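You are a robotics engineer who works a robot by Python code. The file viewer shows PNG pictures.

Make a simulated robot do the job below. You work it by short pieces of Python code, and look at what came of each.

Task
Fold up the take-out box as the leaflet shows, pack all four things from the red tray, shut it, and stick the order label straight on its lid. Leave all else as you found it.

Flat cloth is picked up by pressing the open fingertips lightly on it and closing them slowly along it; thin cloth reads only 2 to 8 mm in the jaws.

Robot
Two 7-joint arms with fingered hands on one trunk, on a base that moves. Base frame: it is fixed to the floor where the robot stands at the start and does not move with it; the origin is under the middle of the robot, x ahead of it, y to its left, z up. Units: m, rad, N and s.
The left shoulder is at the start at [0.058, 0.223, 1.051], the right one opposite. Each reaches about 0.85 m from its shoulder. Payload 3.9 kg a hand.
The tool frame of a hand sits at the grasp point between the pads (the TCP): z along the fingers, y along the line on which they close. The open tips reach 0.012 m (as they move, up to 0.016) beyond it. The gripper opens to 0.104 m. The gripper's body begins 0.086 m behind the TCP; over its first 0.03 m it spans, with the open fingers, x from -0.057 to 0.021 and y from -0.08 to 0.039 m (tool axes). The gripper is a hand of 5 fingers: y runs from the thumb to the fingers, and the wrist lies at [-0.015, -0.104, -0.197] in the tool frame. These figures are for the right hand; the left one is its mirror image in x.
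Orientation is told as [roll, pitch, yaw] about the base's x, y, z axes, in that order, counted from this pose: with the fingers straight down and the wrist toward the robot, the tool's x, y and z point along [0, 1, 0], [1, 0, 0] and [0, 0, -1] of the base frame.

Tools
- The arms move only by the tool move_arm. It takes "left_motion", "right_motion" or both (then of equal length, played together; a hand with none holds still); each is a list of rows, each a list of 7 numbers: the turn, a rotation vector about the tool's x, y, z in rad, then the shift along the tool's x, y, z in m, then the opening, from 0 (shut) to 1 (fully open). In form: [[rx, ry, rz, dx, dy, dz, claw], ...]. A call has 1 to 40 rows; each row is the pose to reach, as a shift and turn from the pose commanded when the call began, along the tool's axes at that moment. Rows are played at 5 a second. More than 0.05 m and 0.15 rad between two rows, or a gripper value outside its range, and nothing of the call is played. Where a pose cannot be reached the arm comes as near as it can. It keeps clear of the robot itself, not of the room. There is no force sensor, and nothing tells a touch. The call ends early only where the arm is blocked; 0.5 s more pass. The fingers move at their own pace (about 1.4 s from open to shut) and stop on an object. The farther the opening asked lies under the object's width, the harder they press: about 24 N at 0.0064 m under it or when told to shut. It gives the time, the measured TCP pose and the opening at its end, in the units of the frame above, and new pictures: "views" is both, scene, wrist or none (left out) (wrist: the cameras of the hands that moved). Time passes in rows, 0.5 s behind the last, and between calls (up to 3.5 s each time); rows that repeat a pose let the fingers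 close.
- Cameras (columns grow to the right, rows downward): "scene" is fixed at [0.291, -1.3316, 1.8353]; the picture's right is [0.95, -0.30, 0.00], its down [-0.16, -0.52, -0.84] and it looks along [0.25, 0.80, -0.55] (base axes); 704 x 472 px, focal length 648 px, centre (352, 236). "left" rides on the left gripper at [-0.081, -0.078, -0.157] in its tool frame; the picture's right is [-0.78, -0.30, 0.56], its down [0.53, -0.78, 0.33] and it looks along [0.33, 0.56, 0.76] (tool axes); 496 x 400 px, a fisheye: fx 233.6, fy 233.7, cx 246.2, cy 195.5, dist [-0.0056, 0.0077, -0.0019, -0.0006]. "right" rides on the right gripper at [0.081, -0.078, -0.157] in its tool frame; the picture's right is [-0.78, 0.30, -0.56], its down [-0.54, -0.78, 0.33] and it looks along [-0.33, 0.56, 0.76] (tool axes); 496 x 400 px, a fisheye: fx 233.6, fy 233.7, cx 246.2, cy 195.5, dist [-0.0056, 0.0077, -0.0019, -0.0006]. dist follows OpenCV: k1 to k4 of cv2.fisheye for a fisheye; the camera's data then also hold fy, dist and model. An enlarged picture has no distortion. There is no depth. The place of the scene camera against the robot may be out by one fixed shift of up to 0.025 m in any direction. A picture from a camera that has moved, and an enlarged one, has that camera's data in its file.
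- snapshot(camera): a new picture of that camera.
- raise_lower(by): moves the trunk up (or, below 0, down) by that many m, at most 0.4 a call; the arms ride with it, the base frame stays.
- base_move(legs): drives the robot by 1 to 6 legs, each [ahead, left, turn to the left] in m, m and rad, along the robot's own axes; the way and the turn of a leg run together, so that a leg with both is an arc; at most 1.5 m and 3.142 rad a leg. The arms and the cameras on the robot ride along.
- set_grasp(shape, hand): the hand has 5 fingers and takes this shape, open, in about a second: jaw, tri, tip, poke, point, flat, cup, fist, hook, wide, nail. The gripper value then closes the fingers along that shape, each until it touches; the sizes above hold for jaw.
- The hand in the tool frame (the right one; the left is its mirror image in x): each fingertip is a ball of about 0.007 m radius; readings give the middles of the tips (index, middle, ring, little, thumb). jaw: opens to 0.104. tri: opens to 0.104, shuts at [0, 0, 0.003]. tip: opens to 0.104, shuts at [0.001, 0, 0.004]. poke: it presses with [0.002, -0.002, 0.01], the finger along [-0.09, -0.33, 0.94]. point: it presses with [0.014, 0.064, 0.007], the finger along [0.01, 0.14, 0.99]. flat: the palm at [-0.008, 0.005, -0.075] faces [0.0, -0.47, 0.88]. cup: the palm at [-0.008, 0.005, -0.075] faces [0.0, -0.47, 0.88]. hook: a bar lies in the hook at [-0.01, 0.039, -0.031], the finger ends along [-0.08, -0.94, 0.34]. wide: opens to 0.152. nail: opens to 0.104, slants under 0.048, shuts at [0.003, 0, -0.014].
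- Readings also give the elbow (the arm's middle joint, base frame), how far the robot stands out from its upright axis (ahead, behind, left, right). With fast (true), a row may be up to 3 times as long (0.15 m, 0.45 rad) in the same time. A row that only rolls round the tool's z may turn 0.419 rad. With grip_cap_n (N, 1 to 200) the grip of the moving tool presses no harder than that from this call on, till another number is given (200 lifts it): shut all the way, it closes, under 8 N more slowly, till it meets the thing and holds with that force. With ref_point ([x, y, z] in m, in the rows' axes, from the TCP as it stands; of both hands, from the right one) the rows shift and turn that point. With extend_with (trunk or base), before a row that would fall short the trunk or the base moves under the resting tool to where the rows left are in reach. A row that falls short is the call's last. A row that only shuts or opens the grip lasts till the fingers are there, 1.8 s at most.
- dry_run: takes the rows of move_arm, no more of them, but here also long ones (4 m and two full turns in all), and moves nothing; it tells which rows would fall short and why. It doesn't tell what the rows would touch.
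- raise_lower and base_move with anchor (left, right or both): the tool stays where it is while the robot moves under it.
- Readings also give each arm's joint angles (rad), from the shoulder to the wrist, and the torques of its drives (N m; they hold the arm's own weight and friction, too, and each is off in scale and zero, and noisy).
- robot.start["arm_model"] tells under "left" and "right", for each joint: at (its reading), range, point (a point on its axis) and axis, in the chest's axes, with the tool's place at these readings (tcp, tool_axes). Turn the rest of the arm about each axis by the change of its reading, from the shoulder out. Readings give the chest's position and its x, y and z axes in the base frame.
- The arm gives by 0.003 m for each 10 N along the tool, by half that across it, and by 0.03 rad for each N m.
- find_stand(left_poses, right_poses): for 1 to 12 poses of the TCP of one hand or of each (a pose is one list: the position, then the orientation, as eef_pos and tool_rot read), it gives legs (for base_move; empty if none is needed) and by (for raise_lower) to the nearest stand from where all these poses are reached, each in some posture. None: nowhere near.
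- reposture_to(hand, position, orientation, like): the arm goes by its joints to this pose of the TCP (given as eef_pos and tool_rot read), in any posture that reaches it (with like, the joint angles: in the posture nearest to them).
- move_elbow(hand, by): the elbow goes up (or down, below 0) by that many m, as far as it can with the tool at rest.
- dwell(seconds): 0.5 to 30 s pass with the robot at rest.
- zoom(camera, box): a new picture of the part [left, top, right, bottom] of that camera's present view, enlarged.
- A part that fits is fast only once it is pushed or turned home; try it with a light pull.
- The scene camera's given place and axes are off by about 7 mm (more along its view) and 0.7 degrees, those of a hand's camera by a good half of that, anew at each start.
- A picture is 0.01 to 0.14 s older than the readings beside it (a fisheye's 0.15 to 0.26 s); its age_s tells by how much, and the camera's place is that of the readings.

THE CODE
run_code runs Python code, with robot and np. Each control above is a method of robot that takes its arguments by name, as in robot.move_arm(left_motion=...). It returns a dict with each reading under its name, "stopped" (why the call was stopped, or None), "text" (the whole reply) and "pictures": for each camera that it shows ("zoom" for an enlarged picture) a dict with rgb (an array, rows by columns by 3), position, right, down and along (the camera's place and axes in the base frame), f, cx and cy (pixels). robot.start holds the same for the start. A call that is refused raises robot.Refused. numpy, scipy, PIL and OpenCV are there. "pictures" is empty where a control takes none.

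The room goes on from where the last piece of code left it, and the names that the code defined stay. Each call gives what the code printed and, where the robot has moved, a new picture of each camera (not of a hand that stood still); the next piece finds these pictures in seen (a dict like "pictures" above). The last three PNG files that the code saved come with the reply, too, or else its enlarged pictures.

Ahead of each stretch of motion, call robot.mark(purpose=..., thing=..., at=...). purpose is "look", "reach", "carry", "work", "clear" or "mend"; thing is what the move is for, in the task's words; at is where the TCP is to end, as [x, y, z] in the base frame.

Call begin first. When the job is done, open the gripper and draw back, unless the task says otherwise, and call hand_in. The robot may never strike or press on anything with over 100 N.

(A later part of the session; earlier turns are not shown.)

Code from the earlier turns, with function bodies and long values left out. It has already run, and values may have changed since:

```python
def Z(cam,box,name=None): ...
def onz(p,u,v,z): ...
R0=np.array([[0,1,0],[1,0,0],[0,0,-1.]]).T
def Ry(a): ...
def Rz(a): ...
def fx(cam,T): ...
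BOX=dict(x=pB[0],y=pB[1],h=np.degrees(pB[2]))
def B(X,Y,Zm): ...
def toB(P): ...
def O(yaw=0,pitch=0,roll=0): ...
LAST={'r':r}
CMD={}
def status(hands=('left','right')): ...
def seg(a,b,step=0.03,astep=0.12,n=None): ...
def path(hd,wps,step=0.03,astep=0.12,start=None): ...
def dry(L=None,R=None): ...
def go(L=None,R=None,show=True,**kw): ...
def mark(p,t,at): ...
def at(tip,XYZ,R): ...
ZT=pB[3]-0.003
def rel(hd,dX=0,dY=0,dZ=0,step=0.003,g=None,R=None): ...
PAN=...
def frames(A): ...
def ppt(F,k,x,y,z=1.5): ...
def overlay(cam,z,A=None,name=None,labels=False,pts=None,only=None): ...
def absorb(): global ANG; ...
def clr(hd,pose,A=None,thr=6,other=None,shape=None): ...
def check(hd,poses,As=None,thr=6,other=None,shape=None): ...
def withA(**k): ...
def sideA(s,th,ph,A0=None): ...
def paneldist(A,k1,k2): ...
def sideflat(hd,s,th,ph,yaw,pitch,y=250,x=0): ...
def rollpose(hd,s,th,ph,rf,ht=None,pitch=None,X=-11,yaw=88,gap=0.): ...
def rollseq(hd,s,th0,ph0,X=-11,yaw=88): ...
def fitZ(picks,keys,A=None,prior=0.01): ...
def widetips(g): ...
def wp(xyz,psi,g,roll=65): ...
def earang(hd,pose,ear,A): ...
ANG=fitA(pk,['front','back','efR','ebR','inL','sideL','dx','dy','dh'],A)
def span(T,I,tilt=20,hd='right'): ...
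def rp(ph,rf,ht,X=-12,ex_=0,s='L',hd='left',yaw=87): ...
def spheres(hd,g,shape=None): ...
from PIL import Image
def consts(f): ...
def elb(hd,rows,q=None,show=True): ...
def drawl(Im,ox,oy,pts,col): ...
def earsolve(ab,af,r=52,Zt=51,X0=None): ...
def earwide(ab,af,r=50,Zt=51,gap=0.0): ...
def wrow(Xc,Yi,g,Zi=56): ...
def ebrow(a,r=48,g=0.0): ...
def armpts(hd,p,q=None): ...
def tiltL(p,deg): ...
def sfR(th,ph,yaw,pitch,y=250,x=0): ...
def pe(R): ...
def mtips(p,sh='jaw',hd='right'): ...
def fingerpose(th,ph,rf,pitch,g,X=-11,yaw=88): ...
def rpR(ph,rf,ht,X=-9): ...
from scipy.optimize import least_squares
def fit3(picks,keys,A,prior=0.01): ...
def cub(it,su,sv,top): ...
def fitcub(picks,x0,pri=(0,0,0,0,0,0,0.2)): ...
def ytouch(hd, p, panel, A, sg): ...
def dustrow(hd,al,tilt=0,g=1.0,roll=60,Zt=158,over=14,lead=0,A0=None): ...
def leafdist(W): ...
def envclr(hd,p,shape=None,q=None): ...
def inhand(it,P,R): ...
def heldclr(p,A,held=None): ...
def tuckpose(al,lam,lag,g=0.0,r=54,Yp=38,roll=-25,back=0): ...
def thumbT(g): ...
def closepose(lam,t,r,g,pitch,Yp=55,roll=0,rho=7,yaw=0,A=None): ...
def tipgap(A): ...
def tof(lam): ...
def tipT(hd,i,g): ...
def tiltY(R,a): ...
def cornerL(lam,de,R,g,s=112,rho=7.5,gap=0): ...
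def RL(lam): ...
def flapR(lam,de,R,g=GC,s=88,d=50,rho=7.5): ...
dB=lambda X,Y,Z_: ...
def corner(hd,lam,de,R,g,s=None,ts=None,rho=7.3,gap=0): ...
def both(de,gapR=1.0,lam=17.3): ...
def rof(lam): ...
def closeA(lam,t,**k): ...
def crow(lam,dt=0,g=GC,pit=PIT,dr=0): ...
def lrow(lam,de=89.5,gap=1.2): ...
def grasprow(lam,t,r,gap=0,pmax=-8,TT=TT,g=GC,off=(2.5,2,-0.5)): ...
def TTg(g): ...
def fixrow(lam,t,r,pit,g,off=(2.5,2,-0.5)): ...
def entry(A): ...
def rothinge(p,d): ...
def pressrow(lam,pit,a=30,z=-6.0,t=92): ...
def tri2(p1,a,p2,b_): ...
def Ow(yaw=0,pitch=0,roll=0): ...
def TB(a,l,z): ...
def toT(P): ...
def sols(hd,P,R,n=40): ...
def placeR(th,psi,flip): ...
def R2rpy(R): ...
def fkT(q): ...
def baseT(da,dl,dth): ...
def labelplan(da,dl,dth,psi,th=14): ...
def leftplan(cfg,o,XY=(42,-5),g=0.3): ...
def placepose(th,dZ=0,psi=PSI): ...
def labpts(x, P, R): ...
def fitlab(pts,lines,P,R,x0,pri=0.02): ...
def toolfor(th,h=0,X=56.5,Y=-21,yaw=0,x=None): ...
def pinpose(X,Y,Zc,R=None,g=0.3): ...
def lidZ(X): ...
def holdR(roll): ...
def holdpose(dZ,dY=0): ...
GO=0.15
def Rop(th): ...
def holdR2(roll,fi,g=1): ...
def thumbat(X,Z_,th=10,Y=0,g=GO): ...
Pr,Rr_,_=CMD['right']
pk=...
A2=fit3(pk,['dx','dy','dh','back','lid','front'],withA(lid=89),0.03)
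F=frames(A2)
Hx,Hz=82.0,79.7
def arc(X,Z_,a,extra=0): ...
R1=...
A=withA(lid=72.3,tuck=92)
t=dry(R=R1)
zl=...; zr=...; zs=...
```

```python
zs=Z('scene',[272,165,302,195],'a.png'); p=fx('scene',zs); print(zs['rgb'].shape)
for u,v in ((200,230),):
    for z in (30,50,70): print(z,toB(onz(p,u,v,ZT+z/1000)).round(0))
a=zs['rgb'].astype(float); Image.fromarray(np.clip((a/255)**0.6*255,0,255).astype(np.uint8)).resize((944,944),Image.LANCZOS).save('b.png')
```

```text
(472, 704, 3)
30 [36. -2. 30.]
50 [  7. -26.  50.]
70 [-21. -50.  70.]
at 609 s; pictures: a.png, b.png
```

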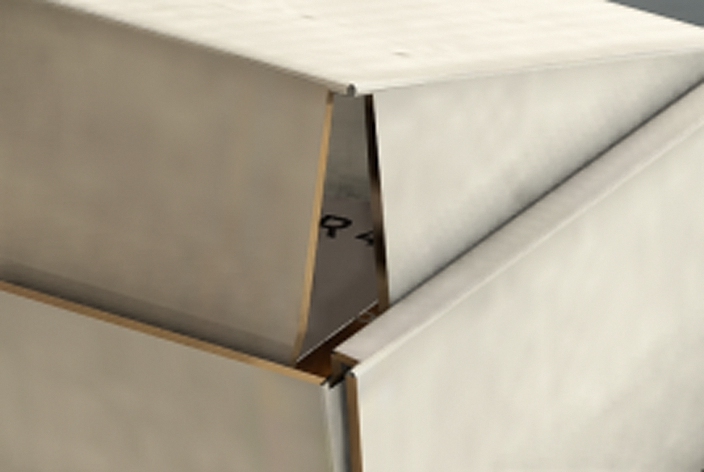

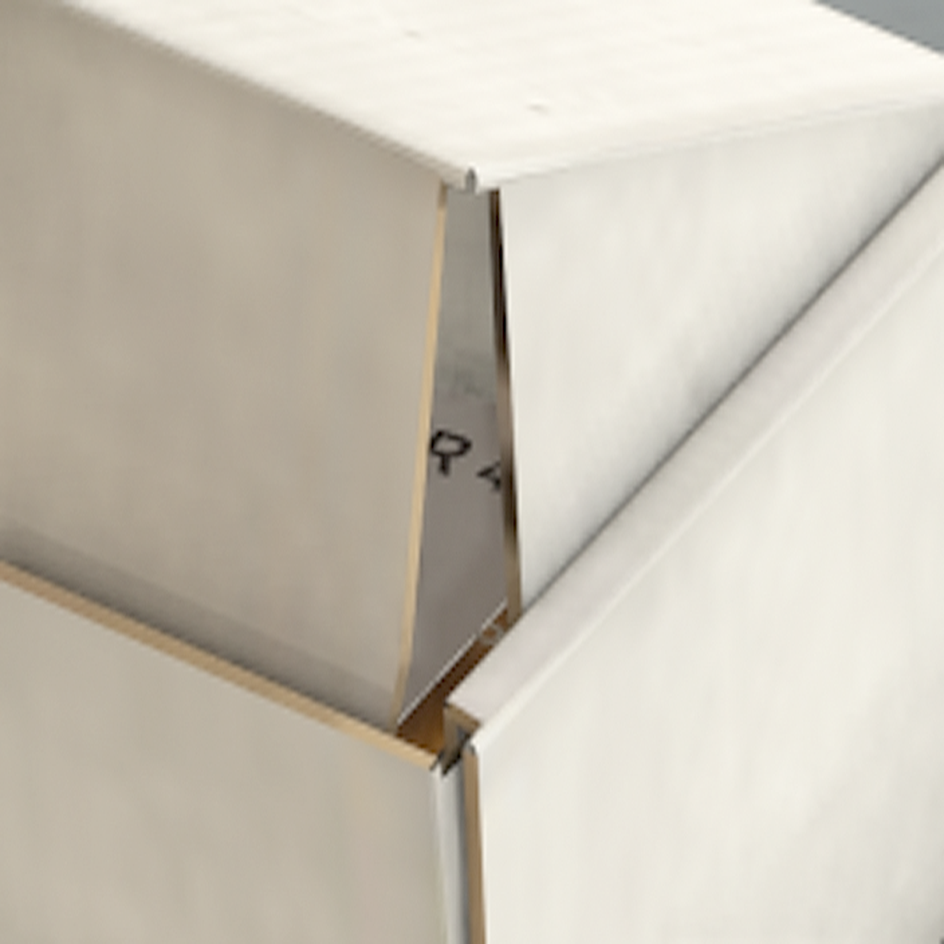

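```python
L1=rel('left',0,2,16,step=0.005); R1=rel('right',-14,0,4,step=0.004)
t=dry(L=L1,R=R1)
if t.startswith('every'):
    mark('mend','order label (inside the box)',R1[-1][0]); go(L=L1,R=R1)
    b1=LAST['r']['robot x, y, heading']; tgt=np.array([0.118,0.172,0.49]); dW=tgt[:2]-b1[:2]; hm=(b1[2]+tgt[2])/2
    leg=[float(dW[0]*np.cos(hm)+dW[1]*np.sin(hm)),float(-dW[0]*np.sin(hm)+dW[1]*np.cos(hm)),float(tgt[2]-b1[2])]; print(leg)
    r=robot.base_move(legs=[leg],anchor='both'); LAST['r']=r; print(r['stopped'],r['robot x, y, heading'],r['chest position']); status()
    print(toT(r['right_elbow']),toT(r['left_elbow']))
```

```text
every row is in reach
left fingertips at the last pose, as now bent (base frame): [[0.558, 0.671, 0.884], [0.552, 0.686, 0.877], [0.54, 0.698, 0.873], [0.524, 0.713, 0.885], [0.472, 0.598, 0.885]]
right fingertips at the last pose, as now bent (base frame): [[0.553, 0.515, 0.946], [0.564, 0.502, 0.946], [0.572, 0.488, 0.948], [0.576, 0.47, 0.956], [0.543, 0.498, 0.921]]
t 611.5 stopped None
left tcp [ -3.2 123.3  95.4] err [-1.1  0.3 -0.9] rot err [-0.  -0.1  0. ] w 0.0978 q [ 1.83  0.9  -1.68  1.34  1.38 -0.83  1.05]
   index [ 55.5 119.5  94.6] middle [ 55.9 134.7  86.5] thumb [-61.9 120.5  94.9] tq [11.95, -2.0, 5.13, 0.11, -0.08, 0.71, 0.0]
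right tcp [-65.9  -2.  146. ] err [-1.1 -1.3  1. ] rot err [ 0.1 -0.2  0.3] w 0.0147 q [ 1.41  0.02 -1.42  1.39 -0.35 -1.02  1.51]
   index [-54.4   4.3 156.3] middle [-54.1 -13.4 156.3] thumb [-72.8  -2.  130.7] tq [16.49, -1.86, 6.96, 1.92, -1.12, 0.18, 0.01]
[0.14466151504939928, 0.024073555275704997, 0.08499999999999996]
None [0.1209, 0.172, 0.486] [0.1375, 0.1837, 1.0579]
t 615.5 stopped None
left tcp [ -0.3 122.1  95.7] err [ 1.8 -0.9 -0.6] rot err [-0.  -0.2 -0.1] w 0.0978 q [ 1.85  1.08 -1.68  1.94  1.12 -0.95  1.44]
   index [ 58.4 118.2  95. ] middle [ 58.9 133.5  86.9] thumb [-59.  119.4  95.1] tq [9.89, -1.78, 5.18, 0.16, -0.31, 0.46, 0.0]
right tcp [-64.7  -1.9 146.7] err [ 0.2 -1.2  1.7] rot err [-0.1 -0.1  0.4] w 0.0147 q [ 1.31  0.22 -1.48  2.02 -0.4  -1.52  1.4 ]
   index [-53.1   4.4 156.9] middle [-52.8 -13.3 156.9] thumb [-71.5  -2.  131.4] tq [13.41, -0.99, 6.8, 1.55, -1.19, 0.39, 0.07]
[  28. -281.  130.] [-216.  471.  277.]
at 616 s; pictures: scene, right, left
```

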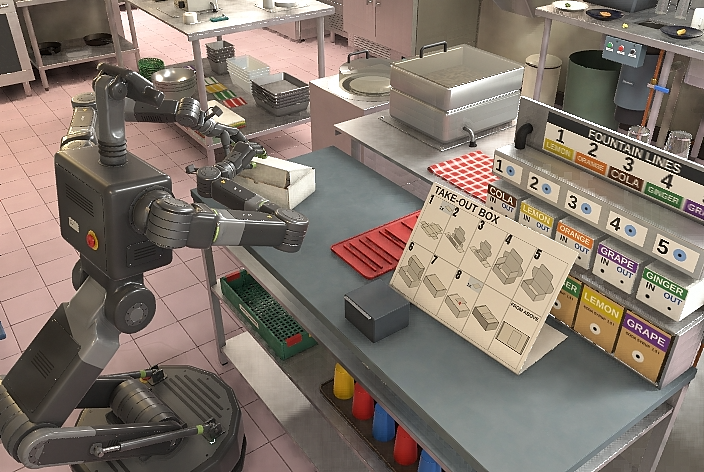

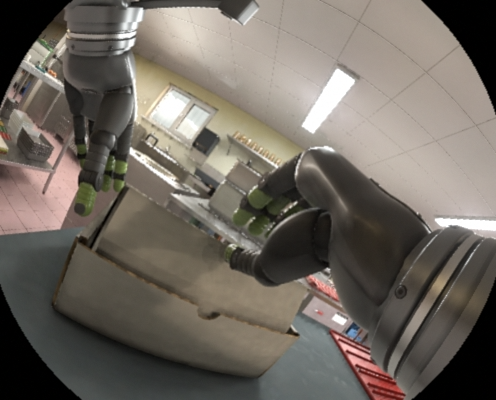

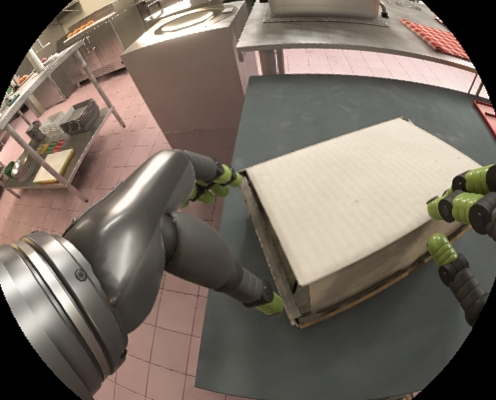

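```python
zs=Z('scene',[255,140,325,215],'a.png'); zl=Z('left',[232,150,342,340],'b.png'); zr=Z('right',[45,175,165,325],'c.png')
```

```text
at 619 s; pictures: a.png, b.png, c.png
```

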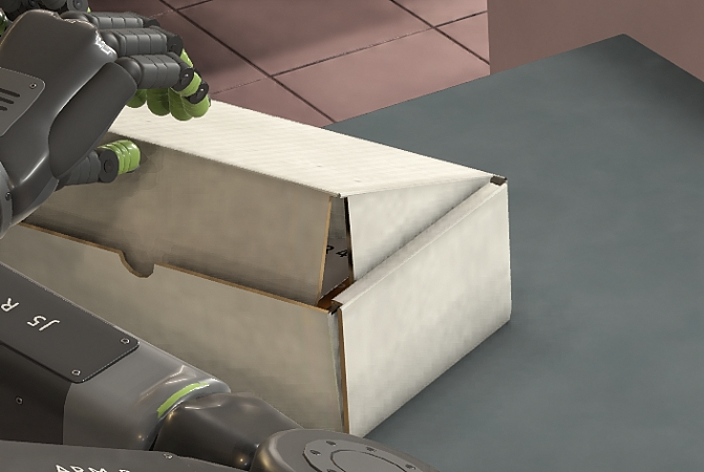

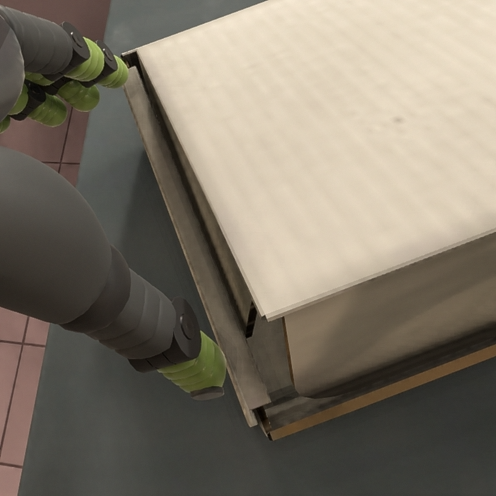

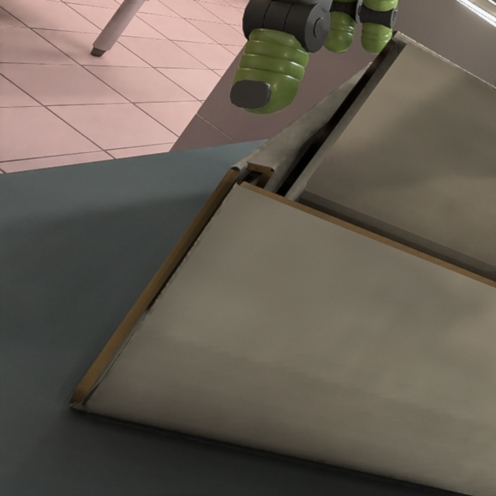

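```python
pk=[('scene',zs,342,195,'lid',298,-106.5,0),('scene',zs,491,174,'lid',152.7,-106.5,0),('scene',zs,329,312,'front',-152.3,-115,0),('scene',zs,508,183,'sideR',75.4,-196.5,0),('scene',zs,511,318,'sideR',75.4,-117,0),('scene',zs,342,305,'sideR',-75.4,-196.5,0),
('left',zl,264,317,'lid',298,106.5,0),('left',zl,137,52,'lid',152.7,106.5,0),('left',zl,271,440,'front',-152.3,115,0),('left',zl,249,427,'sideL',-75.4,196.5,0),('left',zl,121,55,'back',152.7,115,0),
('right',zr,70,404,'sideL',-75.4,117,0),('right',zr,230,169,'sideL',-75.4,196.5,0),('right',zr,238,185,'front',-152.3,115,0),('right',zr,394,33,'lid',298,106.5,0)]
A2=fit3(pk,['dx','dy','dh','back','lid','front'],withA(lid=73,tuck=92),0.03)
for cam in ('scene','left','right'): fit3([p for p in pk if p[0]==cam],['dx','dy','lid'],A2,0.03)
ANG.update(A2); absorb(); F=frames(ANG); print(BOX,ppt(F,'tuck',298,0,0).round(1),ppt(F,'lid',152.7,0,1.5).round(1),ppt(F,'tuck',368.7,0,0).round(1)); status()
```

```text
{'dx': 3.0, 'dy': -5.7, 'dh': 2.9, 'back': 84.9, 'lid': 75.3, 'front': 86.2} res [1.9 1.3 0.5 1.6 0.7 1.  1.2 1.8 0.  1.9 0.6 0.7 3.6 0.4 1. ]
{'dx': 2.8, 'dy': -6.5, 'lid': 75.2} res [1.3 1.4 0.9 0.9 0.5 1.1]
{'dx': 2.6, 'dy': -5.4, 'lid': 74.3} res [0.3 1.5 0.7 1.4 0.9]
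{'dx': 3.0, 'dy': -5.6, 'lid': 75.5} res [0.9 3.4 0.5 0.7]
{'x': np.float64(0.6026570151252854), 'y': np.float64(0.5454389411526477), 'h': np.float64(43.578955105856934)} [-57.    0.  129.1] [81.2  0.  79.6] [-78.5   0.   61.8]
t 615.5 stopped None
left tcp [  3.1 127.8  95.7] err [ 1.8 -1.  -0.6] rot err [-0.  -0.2 -0.1] w 0.0978 q [ 1.85  1.08 -1.68  1.94  1.12 -0.95  1.44]
   index [ 61.5 121.   95. ] middle [ 62.7 136.2  86.9] thumb [-55.7 128.   95.1] tq [9.89, -1.78, 5.18, 0.16, -0.31, 0.46, 0.0]
right tcp [-67.4   7.2 146.7] err [ 0.2 -1.2  1.7] rot err [-0.1 -0.1  0.4] w 0.0147 q [ 1.31  0.22 -1.48  2.02 -0.4  -1.52  1.4 ]
   index [-55.5  12.9 156.9] middle [-56.   -4.8 156.9] thumb [-74.2   7.5 131.4] tq [13.41, -0.99, 6.8, 1.55, -1.19, 0.39, 0.07]
at 619 s; pictures: none, as the robot has not moved
```

```python
GH=0.85
def holdR3(roll,g):
    def f(x):
        R=Rz(BOX['h']).T@O(x[0],x[1],roll); d=R@(tipT('left',0,g)-tipT('left',4,g)); return d[1:]*1000
    x=least_squares(f,[0,0]).x; return O(x[0],x[1],roll)
Rh=holdR3(-25,GH)
def holdpose(dZ,dY=0): return (at(tipT('left',4,GH),(-61,114.8+dY,89.8+dZ),Rh)+dB(-1.5,0.6,0),Rh,GH)
def lamof(psi): return 180-psi-ANG['back']
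def Rq(th,yaw=25): return Rz(BOX['h']+yaw)@Ry(th)@Ry(-90)@R0
def openrow(psi,t,r,th,pre,Y=25,g=GO,yaw=25):
    A=withA(lid=lamof(psi),tuck=t,dustL=88,dustR=88); c=ppt(frames(A),'tuck',298+r,Y,-7.3+pre); R=Rq(th,yaw)
    return (at(thumbT(g),c,R)+dB(0.3,1.2,-1.5),R,g),A
psi0=180-ANG['back']-ANG['lid']; print(psi0)
S=[]
for psi in (psi0,22,25,29,34,40,47,54,61,68,75,82,89,96,103,110,116,121,124):
    th=np.interp(psi,[20,60,124],[35,45,62]); r=13+7.3*np.radians((psi-psi0)-(th-35)); N=np.interp(psi,[20,30,55],[4.5,5.5,7]); t=max(92 if psi<30 else 0,81+144*N*r/1000)
    p,A=openrow(psi,t,r,th,0.55*N); S.append((p,A))
q=None
for p,A in S[::2]:
    q,el,wr,e,m=armpts('right',p,q); print(round(180-A['back']-A['lid']),round(A['tuck']),toB(p[0]).round(0),el,wr,e,m,clr('right',p,A,14,holdpose(0)),clr('left',holdpose(0),A,0).get('dustL'))
dry(L=[holdpose(-9)],R=[p for p,A in S])
```

```text
19.74884330434294
20 92 [-59.  29. 131.] [-368. -359.  151.] [-254.  -78.  159.] 0.0 0.54 {'lid': 'index_tip 3, thumb_tip 5, middle_tip 6', 'tuck': 'thumb_tip -4, index_tip 3, middle_tip 7'} index_tip -1
25 92 [-55.  29. 144.] [-362. -359.  166.] [-248.  -78.  176.] 0.0 0.54 {'lid': 'index_tip 3, thumb_tip 6, middle_tip 6', 'tuck': 'thumb_tip -5, index_tip 3, middle_tip 7'} index_tip -1
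34 93 [-44.  29. 164.] [-352. -357.  194.] [-237.  -77.  205.] 0.0 0.57 {'lid': 'index_tip 3, thumb_tip 6, middle_tip 6', 'tuck': 'thumb_tip -5, index_tip 3, middle_tip 6'} index_tip -2
47 96 [-24.  30. 190.] [-340. -351.  231.] [-214.  -75.  243.] 0.0 0.64 {'lid': 'index_tip 3, middle_tip 6, thumb_tip 7', 'tuck': 'thumb_tip -6, index_tip 3, middle_tip 6'} index_tip -2
61 98 [  3.  30. 212.] [-330. -339.  269.] [-184.  -74.  279.] 0.0 0.74 {'lid': 'index_tip 3, middle_tip 6, thumb_tip 8', 'tuck': 'thumb_tip -6, index_tip 3, middle_tip 6'} index_tip -2
75 99 [ 34.  30. 228.] [-322. -319.  303.] [-148.  -71.  308.] 0.0 0.68 {'lid': 'index_tip 5, middle_tip 7, thumb_tip 9', 'tuck': 'thumb_tip -7, index_tip 5, middle_tip 7'} index_tip -2
89 101 [ 69.  31. 236.] [-314. -291.  329.] [-109.  -68.  330.] 0.1 0.59 {'lid': 'index_tip 7, middle_tip 9, thumb_tip 10', 'tuck': 'thumb_tip -7, thumb 6, index_tip 7'} None
103 102 [104.  31. 236.] [-302. -257.  333.] [-68. -65. 343.] 0.1 0.48 {'lid': 'index_tip 10, thumb_tip 11, middle_tip 11', 'tuck': 'thumb_tip -7, thumb 5, index_tip 10'} None
116 103 [136.  31. 229.] [-289. -214.  313.] [-30. -62. 347.] 0.1 0.34 {'lid': 'thumb_tip 12, index_tip 13', 'tuck': 'thumb_tip -6, thumb 4, index_tip 13'} None
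124 104 [154.  32. 221.] [-285. -174.  303.] [ -7. -60. 346.] 0.1 0.22 {'lid': 'thumb_tip 12', 'tuck': 'thumb_tip -6, thumb 3, index_tip 14'} None
every row is in reach
left fingertips at the last pose, as now bent (base frame): [[0.56, 0.663, 0.871], [0.549, 0.674, 0.863], [0.537, 0.685, 0.858], [0.52, 0.699, 0.87], [0.475, 0.582, 0.872]]
right fingertips at the last pose, as now bent (base frame): [[0.692, 0.691, 1.016], [0.708, 0.685, 1.016], [0.722, 0.677, 1.019], [0.736, 0.668, 1.031], [0.688, 0.663, 1.002]]
at 622 s; pictures: scene
```

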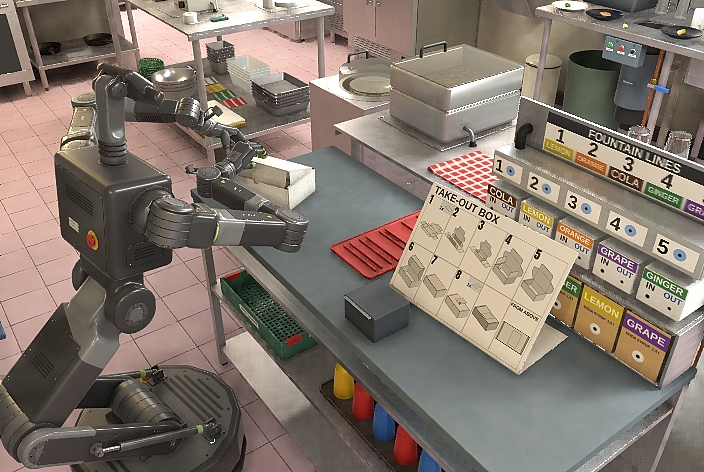

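```python
G3=0.35
def oprow(psi,N=None,dpre=0):
    th=np.interp(psi,[20,60,124],[35,45,62]); r=10.5+7.3*np.radians((psi-psi0)-(th-35)); N=np.interp(psi,[20,30,55],[4.5,5.5,7]) if N is None else N
    t=max(92 if psi<30 else 0,81+144*N*r/1000); return openrow(psi,t,r,th,0.55*N+dpre,g=G3)
L1=path('left',[(holdpose(5)[0],Rh,GH,0.005),(holdpose(-10)[0],Rh,GH,0.004)])
R1=seg(CMD['right'],oprow(psi0,dpre=-10)[0],n=6)+[oprow(psi0,dpre=d)[0] for d in (-5,-2,0)]
PS=(21.5,24,27.5,32,37,43,50,57,64,71,78,85,92,99,106,112,118,122,124)
R2=[oprow(x)[0] for x in PS]
for x in (psi0,50,124): p,A=oprow(x); print(clr('right',p,A,14,holdpose(0)))
check('right',R1[:6],[ANG]*6,3,other=L1); print(len(L1),len(R1))
t=dry(L=L1,R=R1+R2)
if t.startswith('every'):
    mark('mend','box lid (open it wide)',R2[-1][0]); go(L=L1,R=R1+R2); A=oprow(124)[1]
    zs=Z('scene',[205,80,355,220]); overlay('scene',zs,A,'a.png',only=['lid','tuck','dustR','front'])
    zl=robot.snapshot(camera='left')['pictures']['left']; overlay('left',zl,A,'b.png',only=['lid','tuck','rimL','front'])
```

```text
{'lid': 'thumb_tip 3, thumb 10', 'tuck': 'thumb_tip -4, thumb 9'}
{'lid': 'thumb_tip 5, thumb 14', 'tuck': 'thumb_tip -6, thumb 8'}
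{'lid': 'thumb_tip 10', 'tuck': 'thumb_tip -6, thumb 3'}
8 9
every row is in reach
left fingertips at the last pose, as now bent (base frame): [[0.56, 0.663, 0.87], [0.549, 0.674, 0.862], [0.537, 0.685, 0.857], [0.52, 0.699, 0.869], [0.475, 0.582, 0.871]]
right fingertips at the last pose, as now bent (base frame): [[0.698, 0.702, 1.02], [0.714, 0.695, 1.02], [0.728, 0.688, 1.024], [0.741, 0.679, 1.035], [0.693, 0.673, 1.007]]
t 630.8 stopped None
left tcp [ -8.2 118.3  89.7] err [ 2.2 -1.   8.7] rot err [-0.8 -0.4 -0.3] w 0.0886 q [ 1.83  1.06 -1.68  1.98  1.05 -0.99  1.57]
   index [ 42.  113.5  86.7] middle [ 40.  129.5  80.4] thumb [-58.  111.3  90.1] tq [4.87, -2.2, 0.9, 1.65, 0.46, -0.62, -0.26]
right tcp [166.   35.4 226.6] err [ 0.3 -0.1  1. ] rot err [-0.1  0.1  0.6] w 0.0364 q [ 1.9  -0.29 -1.54  0.31  1.81 -0.58 -0.19]
   index [185.8  52.2 235.6] middle [193.5  36.7 234.9] thumb [146.4  26.3 212. ] tq [19.19, 2.67, 2.93, -0.8, -0.04, 1.23, 0.07]
at 631 s; pictures: scene, right, left, a.png, b.png
```

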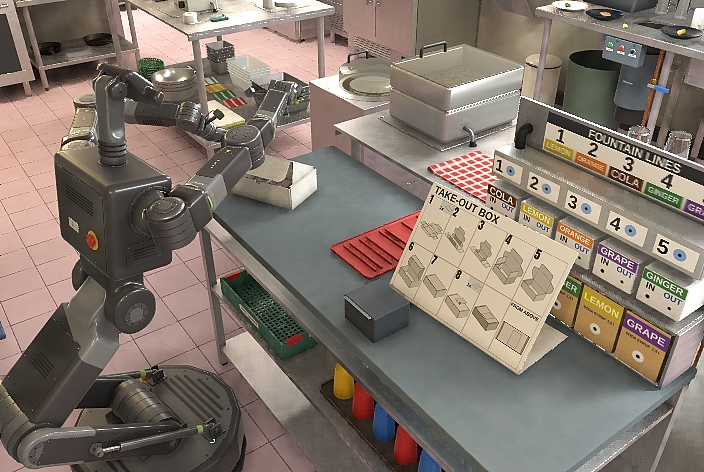

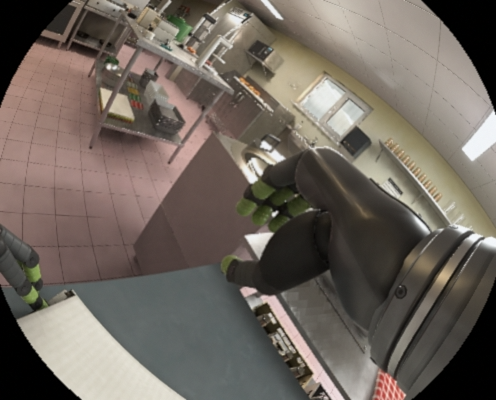

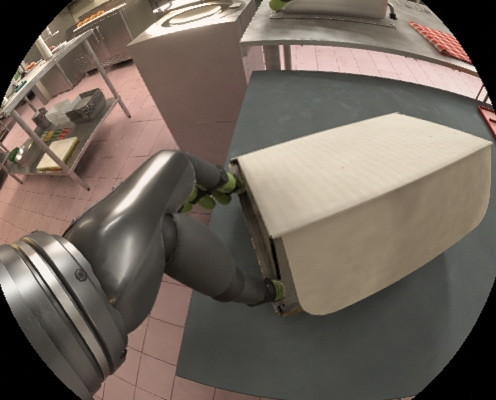

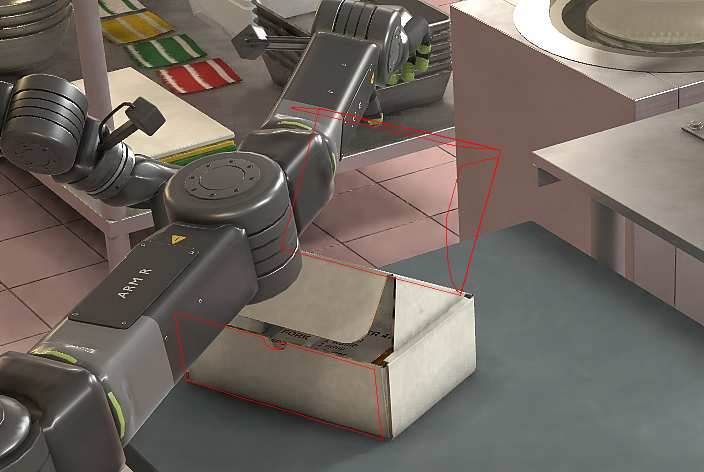

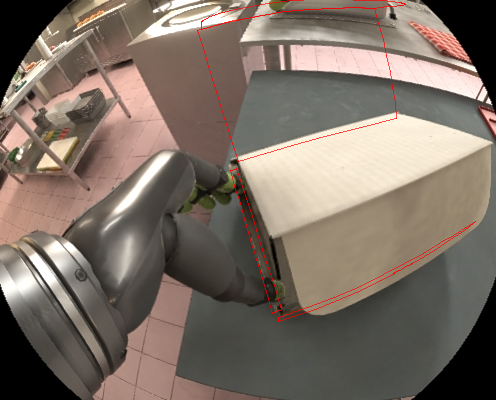

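```python
zs=Z('scene',[245,140,325,215],'a.png'); zl=Z('left',[222,140,342,335],'b.png'); zl2=Z('left',[370,95,496,260],'c.png')
```

```text
at 631 s; pictures: a.png, b.png, c.png
```

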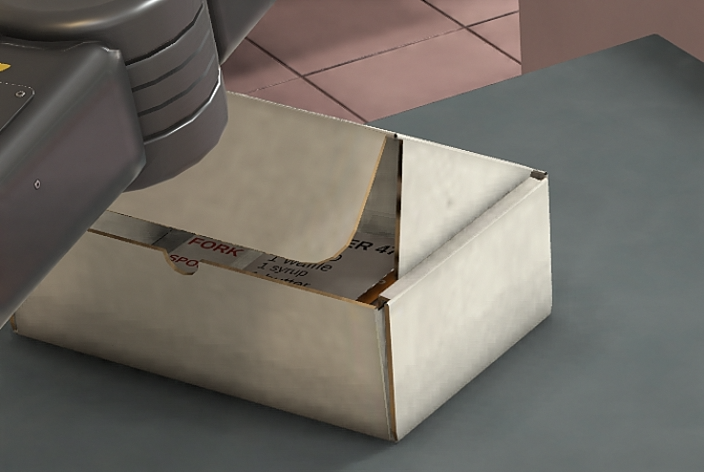

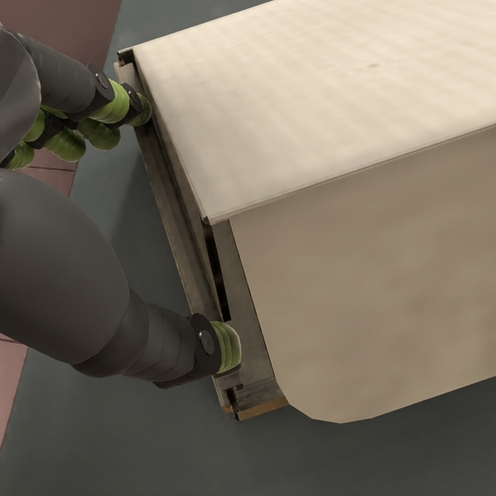

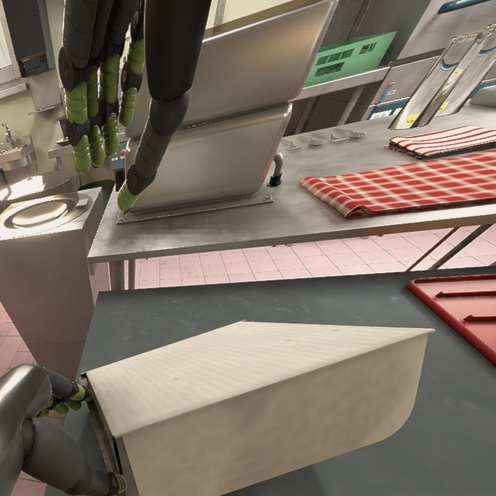

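```python
import inspect
print(ANG); print(BOX); print(PAN)
status()
```

```text
{'front': np.float64(86.18933809674517), 'back': np.float64(84.94018411485821), 'lid': np.float64(75.31097258079885), 'tuck': 92, 'efL': 90, 'ebL': 90, 'dustL': 89, 'sideL': 90, 'rimL': 85, 'inL': 95, 'efR': 90, 'ebR': 90, 'dustR': 89, 'sideR': 90, 'rimR': 85, 'inR': 95, 'dx': 0.0, 'dy': 0.0, 'dz': 0.0, 'dh': 0.0, 'rx': 0.0, 'ry': 0.0}
{'x': np.float64(0.6026570151252854), 'y': np.float64(0.5454389411526477), 'h': np.float64(43.578955105856934)}
{'floor': (None, None, None, [(-74.3, -117), (-74.3, 117), (74.3, 117), (74.3, -117)]), 'front': ('floor', (-74.3, 0), (0, 1, 0), [(-74.3, -115), (-152.3, -115), (-152.3, -10.6), (-145, -8), (-141.7, 0), (-145, 8), (-152.3, 10.6), (-152.3, 115), (-74.3, 115)]), 'back': ('floor', (74.3, 0), (0, -1, 0), [(74.3, -115), (152.7, -115), (152.7, 115), (74.3, 115)]), 'lid': ('back', (152.7, 0), (0, -1, 0), [(152.7, -106.5), (298, -106.5), (298, 106.5), (152.7, 106.5)]), 'tuck': ('lid', (298, 0), (0, -1, 0), [(298, -102.6), (347, -102.6), (355, -101), (362.5, -96), (367, -89), (368.7, -81), (368.7, 81), (367, 89), (362.5, 96), (355, 101), (347, 102.6), (298, 102.6)]), 'efL': ('front', (0, 115), (1, 0, 0), [(-77, 115), (-77, 181), (-81, 185.1), (-134, 185.1), (-147.2, 160), (-150.3, 115)]), 'ebL': ('back', (0, 115), (1, 0, 0), [(77, 115), (77, 181), (81, 185.1), (134, 185.1), (147.3, 160), (150.1, 115)]), 'dustL': ('lid', (0, 106.5), (1, 0, 0), [(154.5, 106.5), (156.5, 117), (162, 129), (170.5, 141), (183, 153), (198, 164.5), (216.5, 176.2), (266.8, 176.2), (290.9, 106.5)]), 'sideL': ('floor', (0, 117), (1, 0, 0), [(-75.4, 117), (-75.4, 196.5), (75.4, 196.5), (75.4, 117)]), 'rimL': ('sideL', (0, 196.5), (1, 0, 0), [(-71.6, 196.5), (-71.3, 203.6), (71.3, 203.6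), (71.6, 196.5)]), 'inL': ('rimL', (0, 203.6), (1, 0, 0), [(-71.3, 203.6), (-68.4, 279.4), (-54, 279.4), (-52, 283), (-26, 283), (-24, 279.4), (24, 279.4), (26, 283), (52, 283), (54, 279.4), (68.4, 279.4), (71.3, 203.6)]), 'efR': ('front', (0, -115), (-1, 0, 0), [(-77, -115), (-77, -181), (-81, -185.1), (-134, -185.1), (-147.2, -160), (-150.3, -115)]), 'ebR': ('back', (0, -115), (-1, 0, 0), [(77, -115), (77, -181), (81, -185.1), (134, -185.1), (147.3, -160), (150.1, -115)]), 'dustR': ('lid', (0, -106.5), (-1, 0, 0), [(154.5, -106.5), (156.5, -117), (162, -129), (170.5, -141), (183, -153), (198, -164.5), (216.5, -176.2), (266.8, -176.2), (290.9, -106.5)]), 'sideR': ('floor', (0, -117), (-1, 0, 0), [(-75.4, -117), (-75.4, -196.5), (75.4, -196.5), (75.4, -117)]), 'rimR': ('sideR', (0, -196.5), (-1, 0, 0), [(-71.6, -196.5), (-71.3, -203.6), (71.3, -203.6), (71.6, -196.5)]), 'inR': ('rimR', (0, -203.6), (-1, 0, 0), [(-71.3, -203.6), (-68.4, -279.4), (-54, -279.4), (-52, -283), (-26, -283), (-24, -279.4), (24, -279.4), (26, -283), (52, -283), (54, -279.4), (68.4, -279.4), (71.3, -203.6)])}
t 630.8 stopped None
left tcp [ -8.2 118.3  89.7] err [ 2.2 -1.   8.7] rot err [-0.8 -0.4 -0.3] w 0.0886 q [ 1.83  1.06 -1.68  1.98  1.05 -0.99  1.57]
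   index [ 42.  113.5  86.7] middle [ 40.  129.5  80.4] thumb [-58.  111.3  90.1] tq [4.87, -2.2, 0.9, 1.65, 0.46, -0.62, -0.26]
right tcp [166.   35.4 226.6] err [ 0.3 -0.1  1. ] rot err [-0.1  0.1  0.6] w 0.0364 q [ 1.9  -0.29 -1.54  0.31  1.81 -0.58 -0.19]
   index [185.8  52.2 235.6] middle [193.5  36.7 234.9] thumb [146.4  26.3 212. ] tq [19.19, 2.67, 2.93, -0.8, -0.04, 1.23, 0.07]
at 631 s; pictures: none, as the robot has not moved
```

```python
from PIL import Image
s0=robot.snapshot(camera='scene')['pictures']['scene']; Image.fromarray(s0['rgb']).save('s0.png')
l0=robot.snapshot(camera='left')['pictures']['left']; Image.fromarray(l0['rgb']).resize((992,800)).save('l0.png')
r0=robot.snapshot(camera='right')['pictures']['right']; Image.fromarray(r0['rgb']).resize((992,800)).save('r0.png')
import dis
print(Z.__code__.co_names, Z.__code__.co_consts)
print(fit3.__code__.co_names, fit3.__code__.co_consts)
```

```text
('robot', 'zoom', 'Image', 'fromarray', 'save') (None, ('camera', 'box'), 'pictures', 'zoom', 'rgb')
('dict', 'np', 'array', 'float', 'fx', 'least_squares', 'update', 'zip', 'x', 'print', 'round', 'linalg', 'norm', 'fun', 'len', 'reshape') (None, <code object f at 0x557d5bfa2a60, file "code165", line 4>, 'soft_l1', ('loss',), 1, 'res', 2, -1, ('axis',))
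at 631 s; pictures: s0.png, l0.png, r0.png
```

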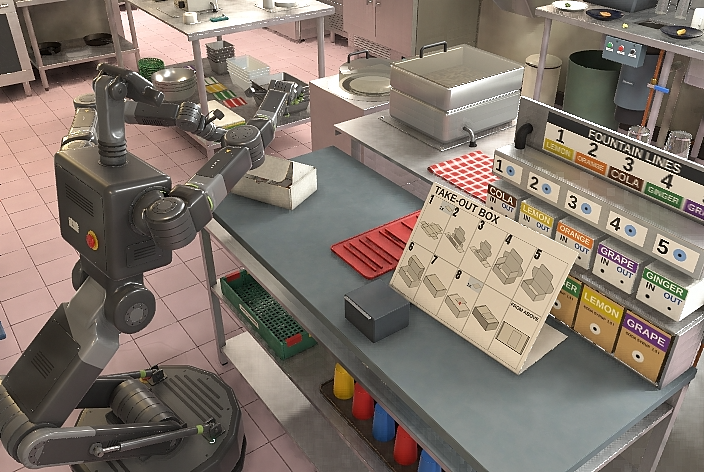

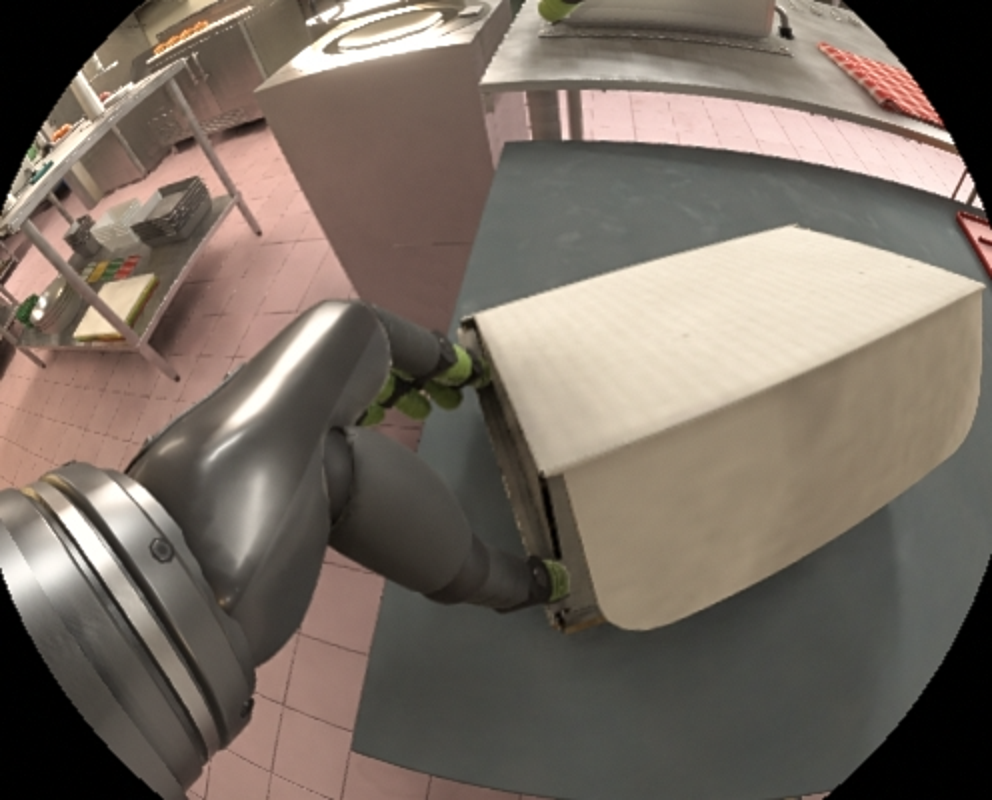

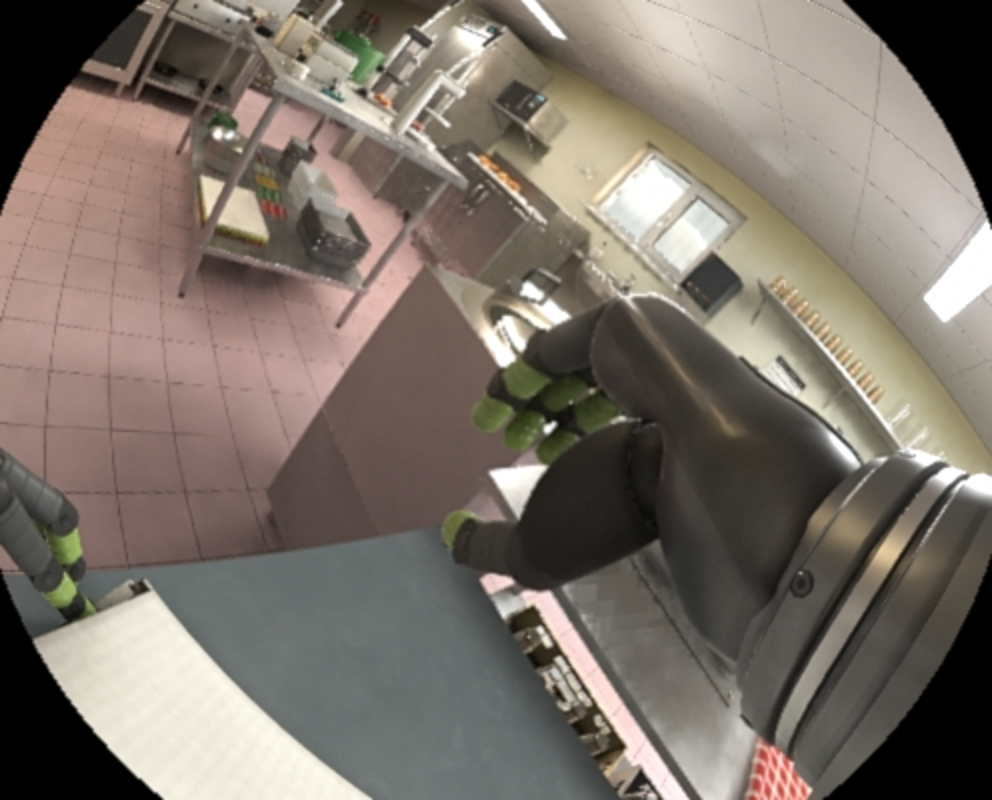

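```python
picks=[('scene',zs,396,134,'lid',298,-106.5,0),('scene',zs,531,171,'lid',152.7,-106.5,0),('scene',zs,376,307,'front',-152.3,-115,0),
('scene',zs,548,178,'sideR',75.4,-196.5,0),('scene',zs,551,313,'sideR',75.4,-117,0),('scene',zs,396,441,'sideR',-75.4,-117,0),('scene',zs,14,334,'sideL',-75.4,117,0),
('scene',zs,398,270,'dustR',266.8,-176.2,0),('scene',zs,322,260,'tuck',368.7,-81,0),('scene',zs,348,249,'tuck',358,-99.8,0),
('left',zl,208,222,'lid',298,106.5,0),('left',zl,132,47,'lid',152.7,106.5,0),('left',zl,239,420,'front',-152.3,115,0),('left',zl,223,413,'sideL',-75.4,196.5,0),('left',zl,341,423,'tuck',368.7,81,0),('left',zl2,434,330,'lid',298,-106.5,0)]
A=fit3(picks,['dx','dy','dh','lid','tuck','back','front'],withA(lid=60))
print(A)
overlay('scene',zs,A,'o1.png'); overlay('left',zl,A,'o2.png'); overlay('left',zl2,A,'o3.png')
```

```text
{'dx': 4.2, 'dy': -2.6, 'dh': 1.1, 'lid': 63.5, 'tuck': 86.2, 'back': 84.9, 'front': 87.6} res [1.9 2.  0.4 1.5 0.6 0.6 0.6 5.1 6.1 0.2 0.8 1.6 0.1 0.9 9.6 0.3]
{'front': np.float64(87.56361986853756), 'back': np.float64(84.88503142746967), 'lid': np.float64(63.48766735897255), 'tuck': np.float64(86.16895059464528), 'efL': 90, 'ebL': 90, 'dustL': 89, 'sideL': 90, 'rimL': 85, 'inL': 95, 'efR': 90, 'ebR': 90, 'dustR': 89, 'sideR': 90, 'rimR': 85, 'inR': 95, 'dx': np.float64(4.231744736106949), 'dy': np.float64(-2.5744877227514533), 'dz': 0.0, 'dh': np.float64(1.114330179444623), 'rx': 0.0, 'ry': 0.0}
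at 631 s; pictures: o1.png, o2.png, o3.png
```

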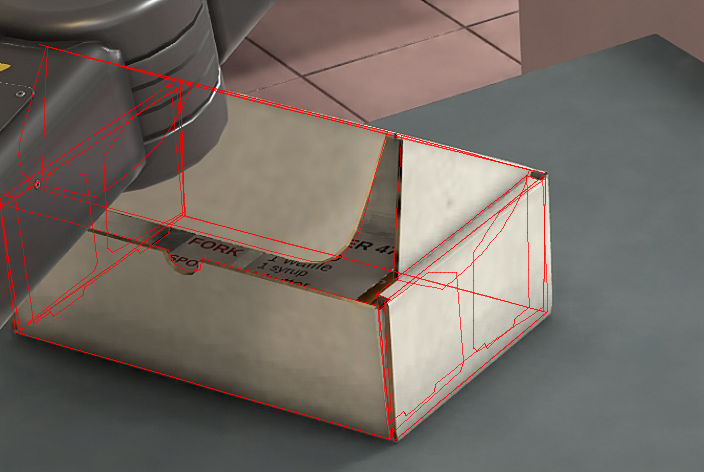

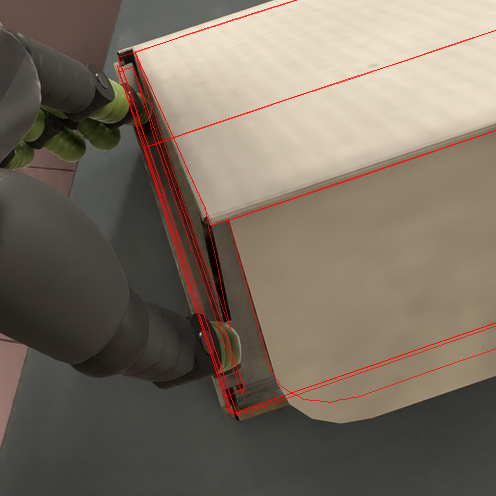

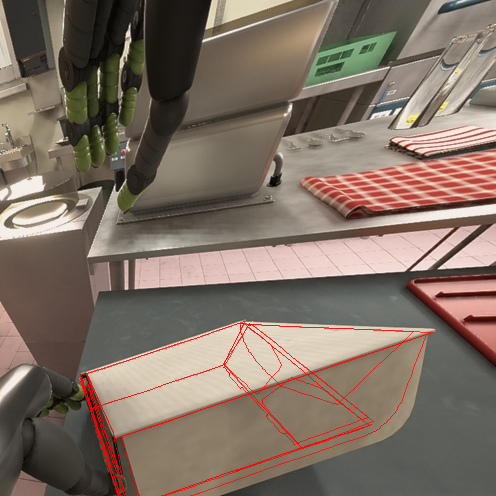

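```python
A2=dict(A); A2['tuck']=76
overlay('scene',zs,A2,'o1.png',only=['tuck','lid','front']); overlay('left',zl,A2,'o2.png',only=['tuck','lid','front']); overlay('left',zl2,A2,'o3.png',only=['tuck','lid','front'])
for t in (70,76,80,86):
    A2['tuck']=t; F=frames(A2); print(t, toB(ppt(F,'tuck',368.7,0,1.5)).round(1), toB(ppt(F,'tuck',298,0,1.5)).round(1))
```

```text
70 [-71711.   61305.4 111103.1] [-30822.   23884.  154991.9]
76 [-68102.7  58003.2 105549.7] [-30822.   23884.  154991.9]
80 [-65467.7  55591.6 102144.9] [-30822.   23884.  154991.9]
86 [-61202.9  51688.4  97525.3] [-30822.   23884.  154991.9]
at 631 s; pictures: o1.png, o2.png, o3.png
```

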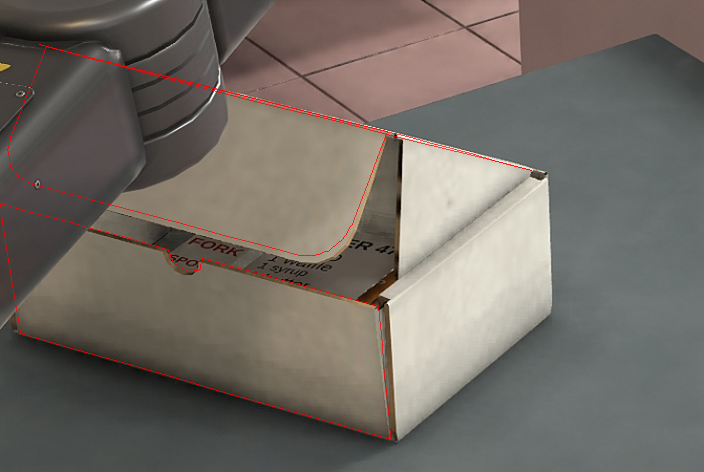

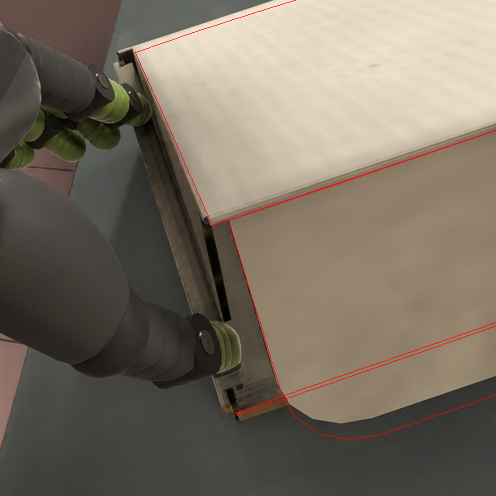

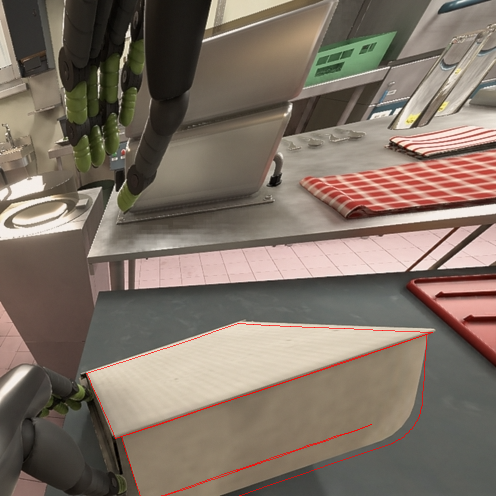

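```python
A['tuck']=80.5
ANG.update(A); absorb(); print(BOX); print({k:round(float(v),1) for k,v in ANG.items()})
status()
F=frames(ANG)
for nm,a in [('hinge',('lid',152.7,0,1.5)),('edge',('lid',298,0,0)),('tip out',('tuck',368.7,0,0)),('tip in',('tuck',368.7,0,3)),('front top out',('front',-152.3,20,0)),('front top in',('front',-152.3,20,3))]:
    print(nm, np.round(ppt(F,*a),1))
print(thumbT(1),thumbT(0.5),thumbT(0),tipT('right',0,1),tipT('right',0,0))
print(CMD['right'])
print(Rq(20,25).round(2)); print(O(0,0,0).round(2)); print(dB(1,0,0), B(0,0,0))
print(lamof(31.6))
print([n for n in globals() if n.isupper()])
```

```text
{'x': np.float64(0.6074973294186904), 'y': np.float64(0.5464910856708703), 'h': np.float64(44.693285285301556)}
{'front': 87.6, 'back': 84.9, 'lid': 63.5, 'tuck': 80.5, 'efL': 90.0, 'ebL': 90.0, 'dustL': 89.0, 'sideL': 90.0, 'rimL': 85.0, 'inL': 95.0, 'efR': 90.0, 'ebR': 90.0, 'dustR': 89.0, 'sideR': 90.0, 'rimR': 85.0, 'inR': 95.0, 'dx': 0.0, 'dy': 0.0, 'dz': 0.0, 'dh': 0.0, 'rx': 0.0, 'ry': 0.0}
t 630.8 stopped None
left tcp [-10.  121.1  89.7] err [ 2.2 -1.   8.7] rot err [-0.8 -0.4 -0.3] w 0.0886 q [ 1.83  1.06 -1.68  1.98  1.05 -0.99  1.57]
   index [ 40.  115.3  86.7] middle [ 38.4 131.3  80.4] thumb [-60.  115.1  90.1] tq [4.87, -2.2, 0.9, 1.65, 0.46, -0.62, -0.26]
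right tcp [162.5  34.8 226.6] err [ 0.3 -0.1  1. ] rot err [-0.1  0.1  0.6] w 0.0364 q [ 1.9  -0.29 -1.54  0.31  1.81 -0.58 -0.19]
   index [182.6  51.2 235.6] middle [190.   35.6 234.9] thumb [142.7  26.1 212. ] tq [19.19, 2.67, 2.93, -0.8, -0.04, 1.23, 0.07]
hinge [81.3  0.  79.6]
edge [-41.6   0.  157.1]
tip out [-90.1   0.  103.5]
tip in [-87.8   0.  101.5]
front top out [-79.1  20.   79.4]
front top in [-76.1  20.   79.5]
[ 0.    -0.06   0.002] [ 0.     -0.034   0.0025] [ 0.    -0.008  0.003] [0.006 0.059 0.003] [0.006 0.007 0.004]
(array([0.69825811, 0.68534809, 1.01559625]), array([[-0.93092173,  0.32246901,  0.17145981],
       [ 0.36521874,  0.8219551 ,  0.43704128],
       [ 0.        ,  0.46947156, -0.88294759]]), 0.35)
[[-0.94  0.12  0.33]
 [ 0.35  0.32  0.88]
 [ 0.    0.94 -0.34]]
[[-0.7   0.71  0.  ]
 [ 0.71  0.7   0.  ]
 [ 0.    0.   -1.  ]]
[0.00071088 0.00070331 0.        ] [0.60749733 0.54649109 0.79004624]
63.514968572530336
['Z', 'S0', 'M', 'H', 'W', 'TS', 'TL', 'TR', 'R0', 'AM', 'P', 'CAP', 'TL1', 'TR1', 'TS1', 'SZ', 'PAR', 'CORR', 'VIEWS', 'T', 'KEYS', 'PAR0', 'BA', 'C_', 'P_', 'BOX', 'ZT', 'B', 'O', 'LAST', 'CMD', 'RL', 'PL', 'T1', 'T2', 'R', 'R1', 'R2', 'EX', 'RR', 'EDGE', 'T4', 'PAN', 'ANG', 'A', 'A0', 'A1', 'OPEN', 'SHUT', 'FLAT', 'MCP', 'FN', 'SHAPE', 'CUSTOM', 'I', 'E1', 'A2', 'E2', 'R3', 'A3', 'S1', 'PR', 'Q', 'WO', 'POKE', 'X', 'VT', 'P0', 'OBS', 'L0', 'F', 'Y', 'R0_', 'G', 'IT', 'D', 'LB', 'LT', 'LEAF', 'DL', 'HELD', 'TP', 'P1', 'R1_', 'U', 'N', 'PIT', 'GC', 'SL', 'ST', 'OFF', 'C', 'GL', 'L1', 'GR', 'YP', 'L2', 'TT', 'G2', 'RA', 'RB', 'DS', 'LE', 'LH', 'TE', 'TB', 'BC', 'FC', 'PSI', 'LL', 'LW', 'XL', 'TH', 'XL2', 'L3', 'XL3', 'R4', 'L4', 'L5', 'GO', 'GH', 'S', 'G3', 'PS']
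at 631 s; pictures: none, as the robot has not moved
```

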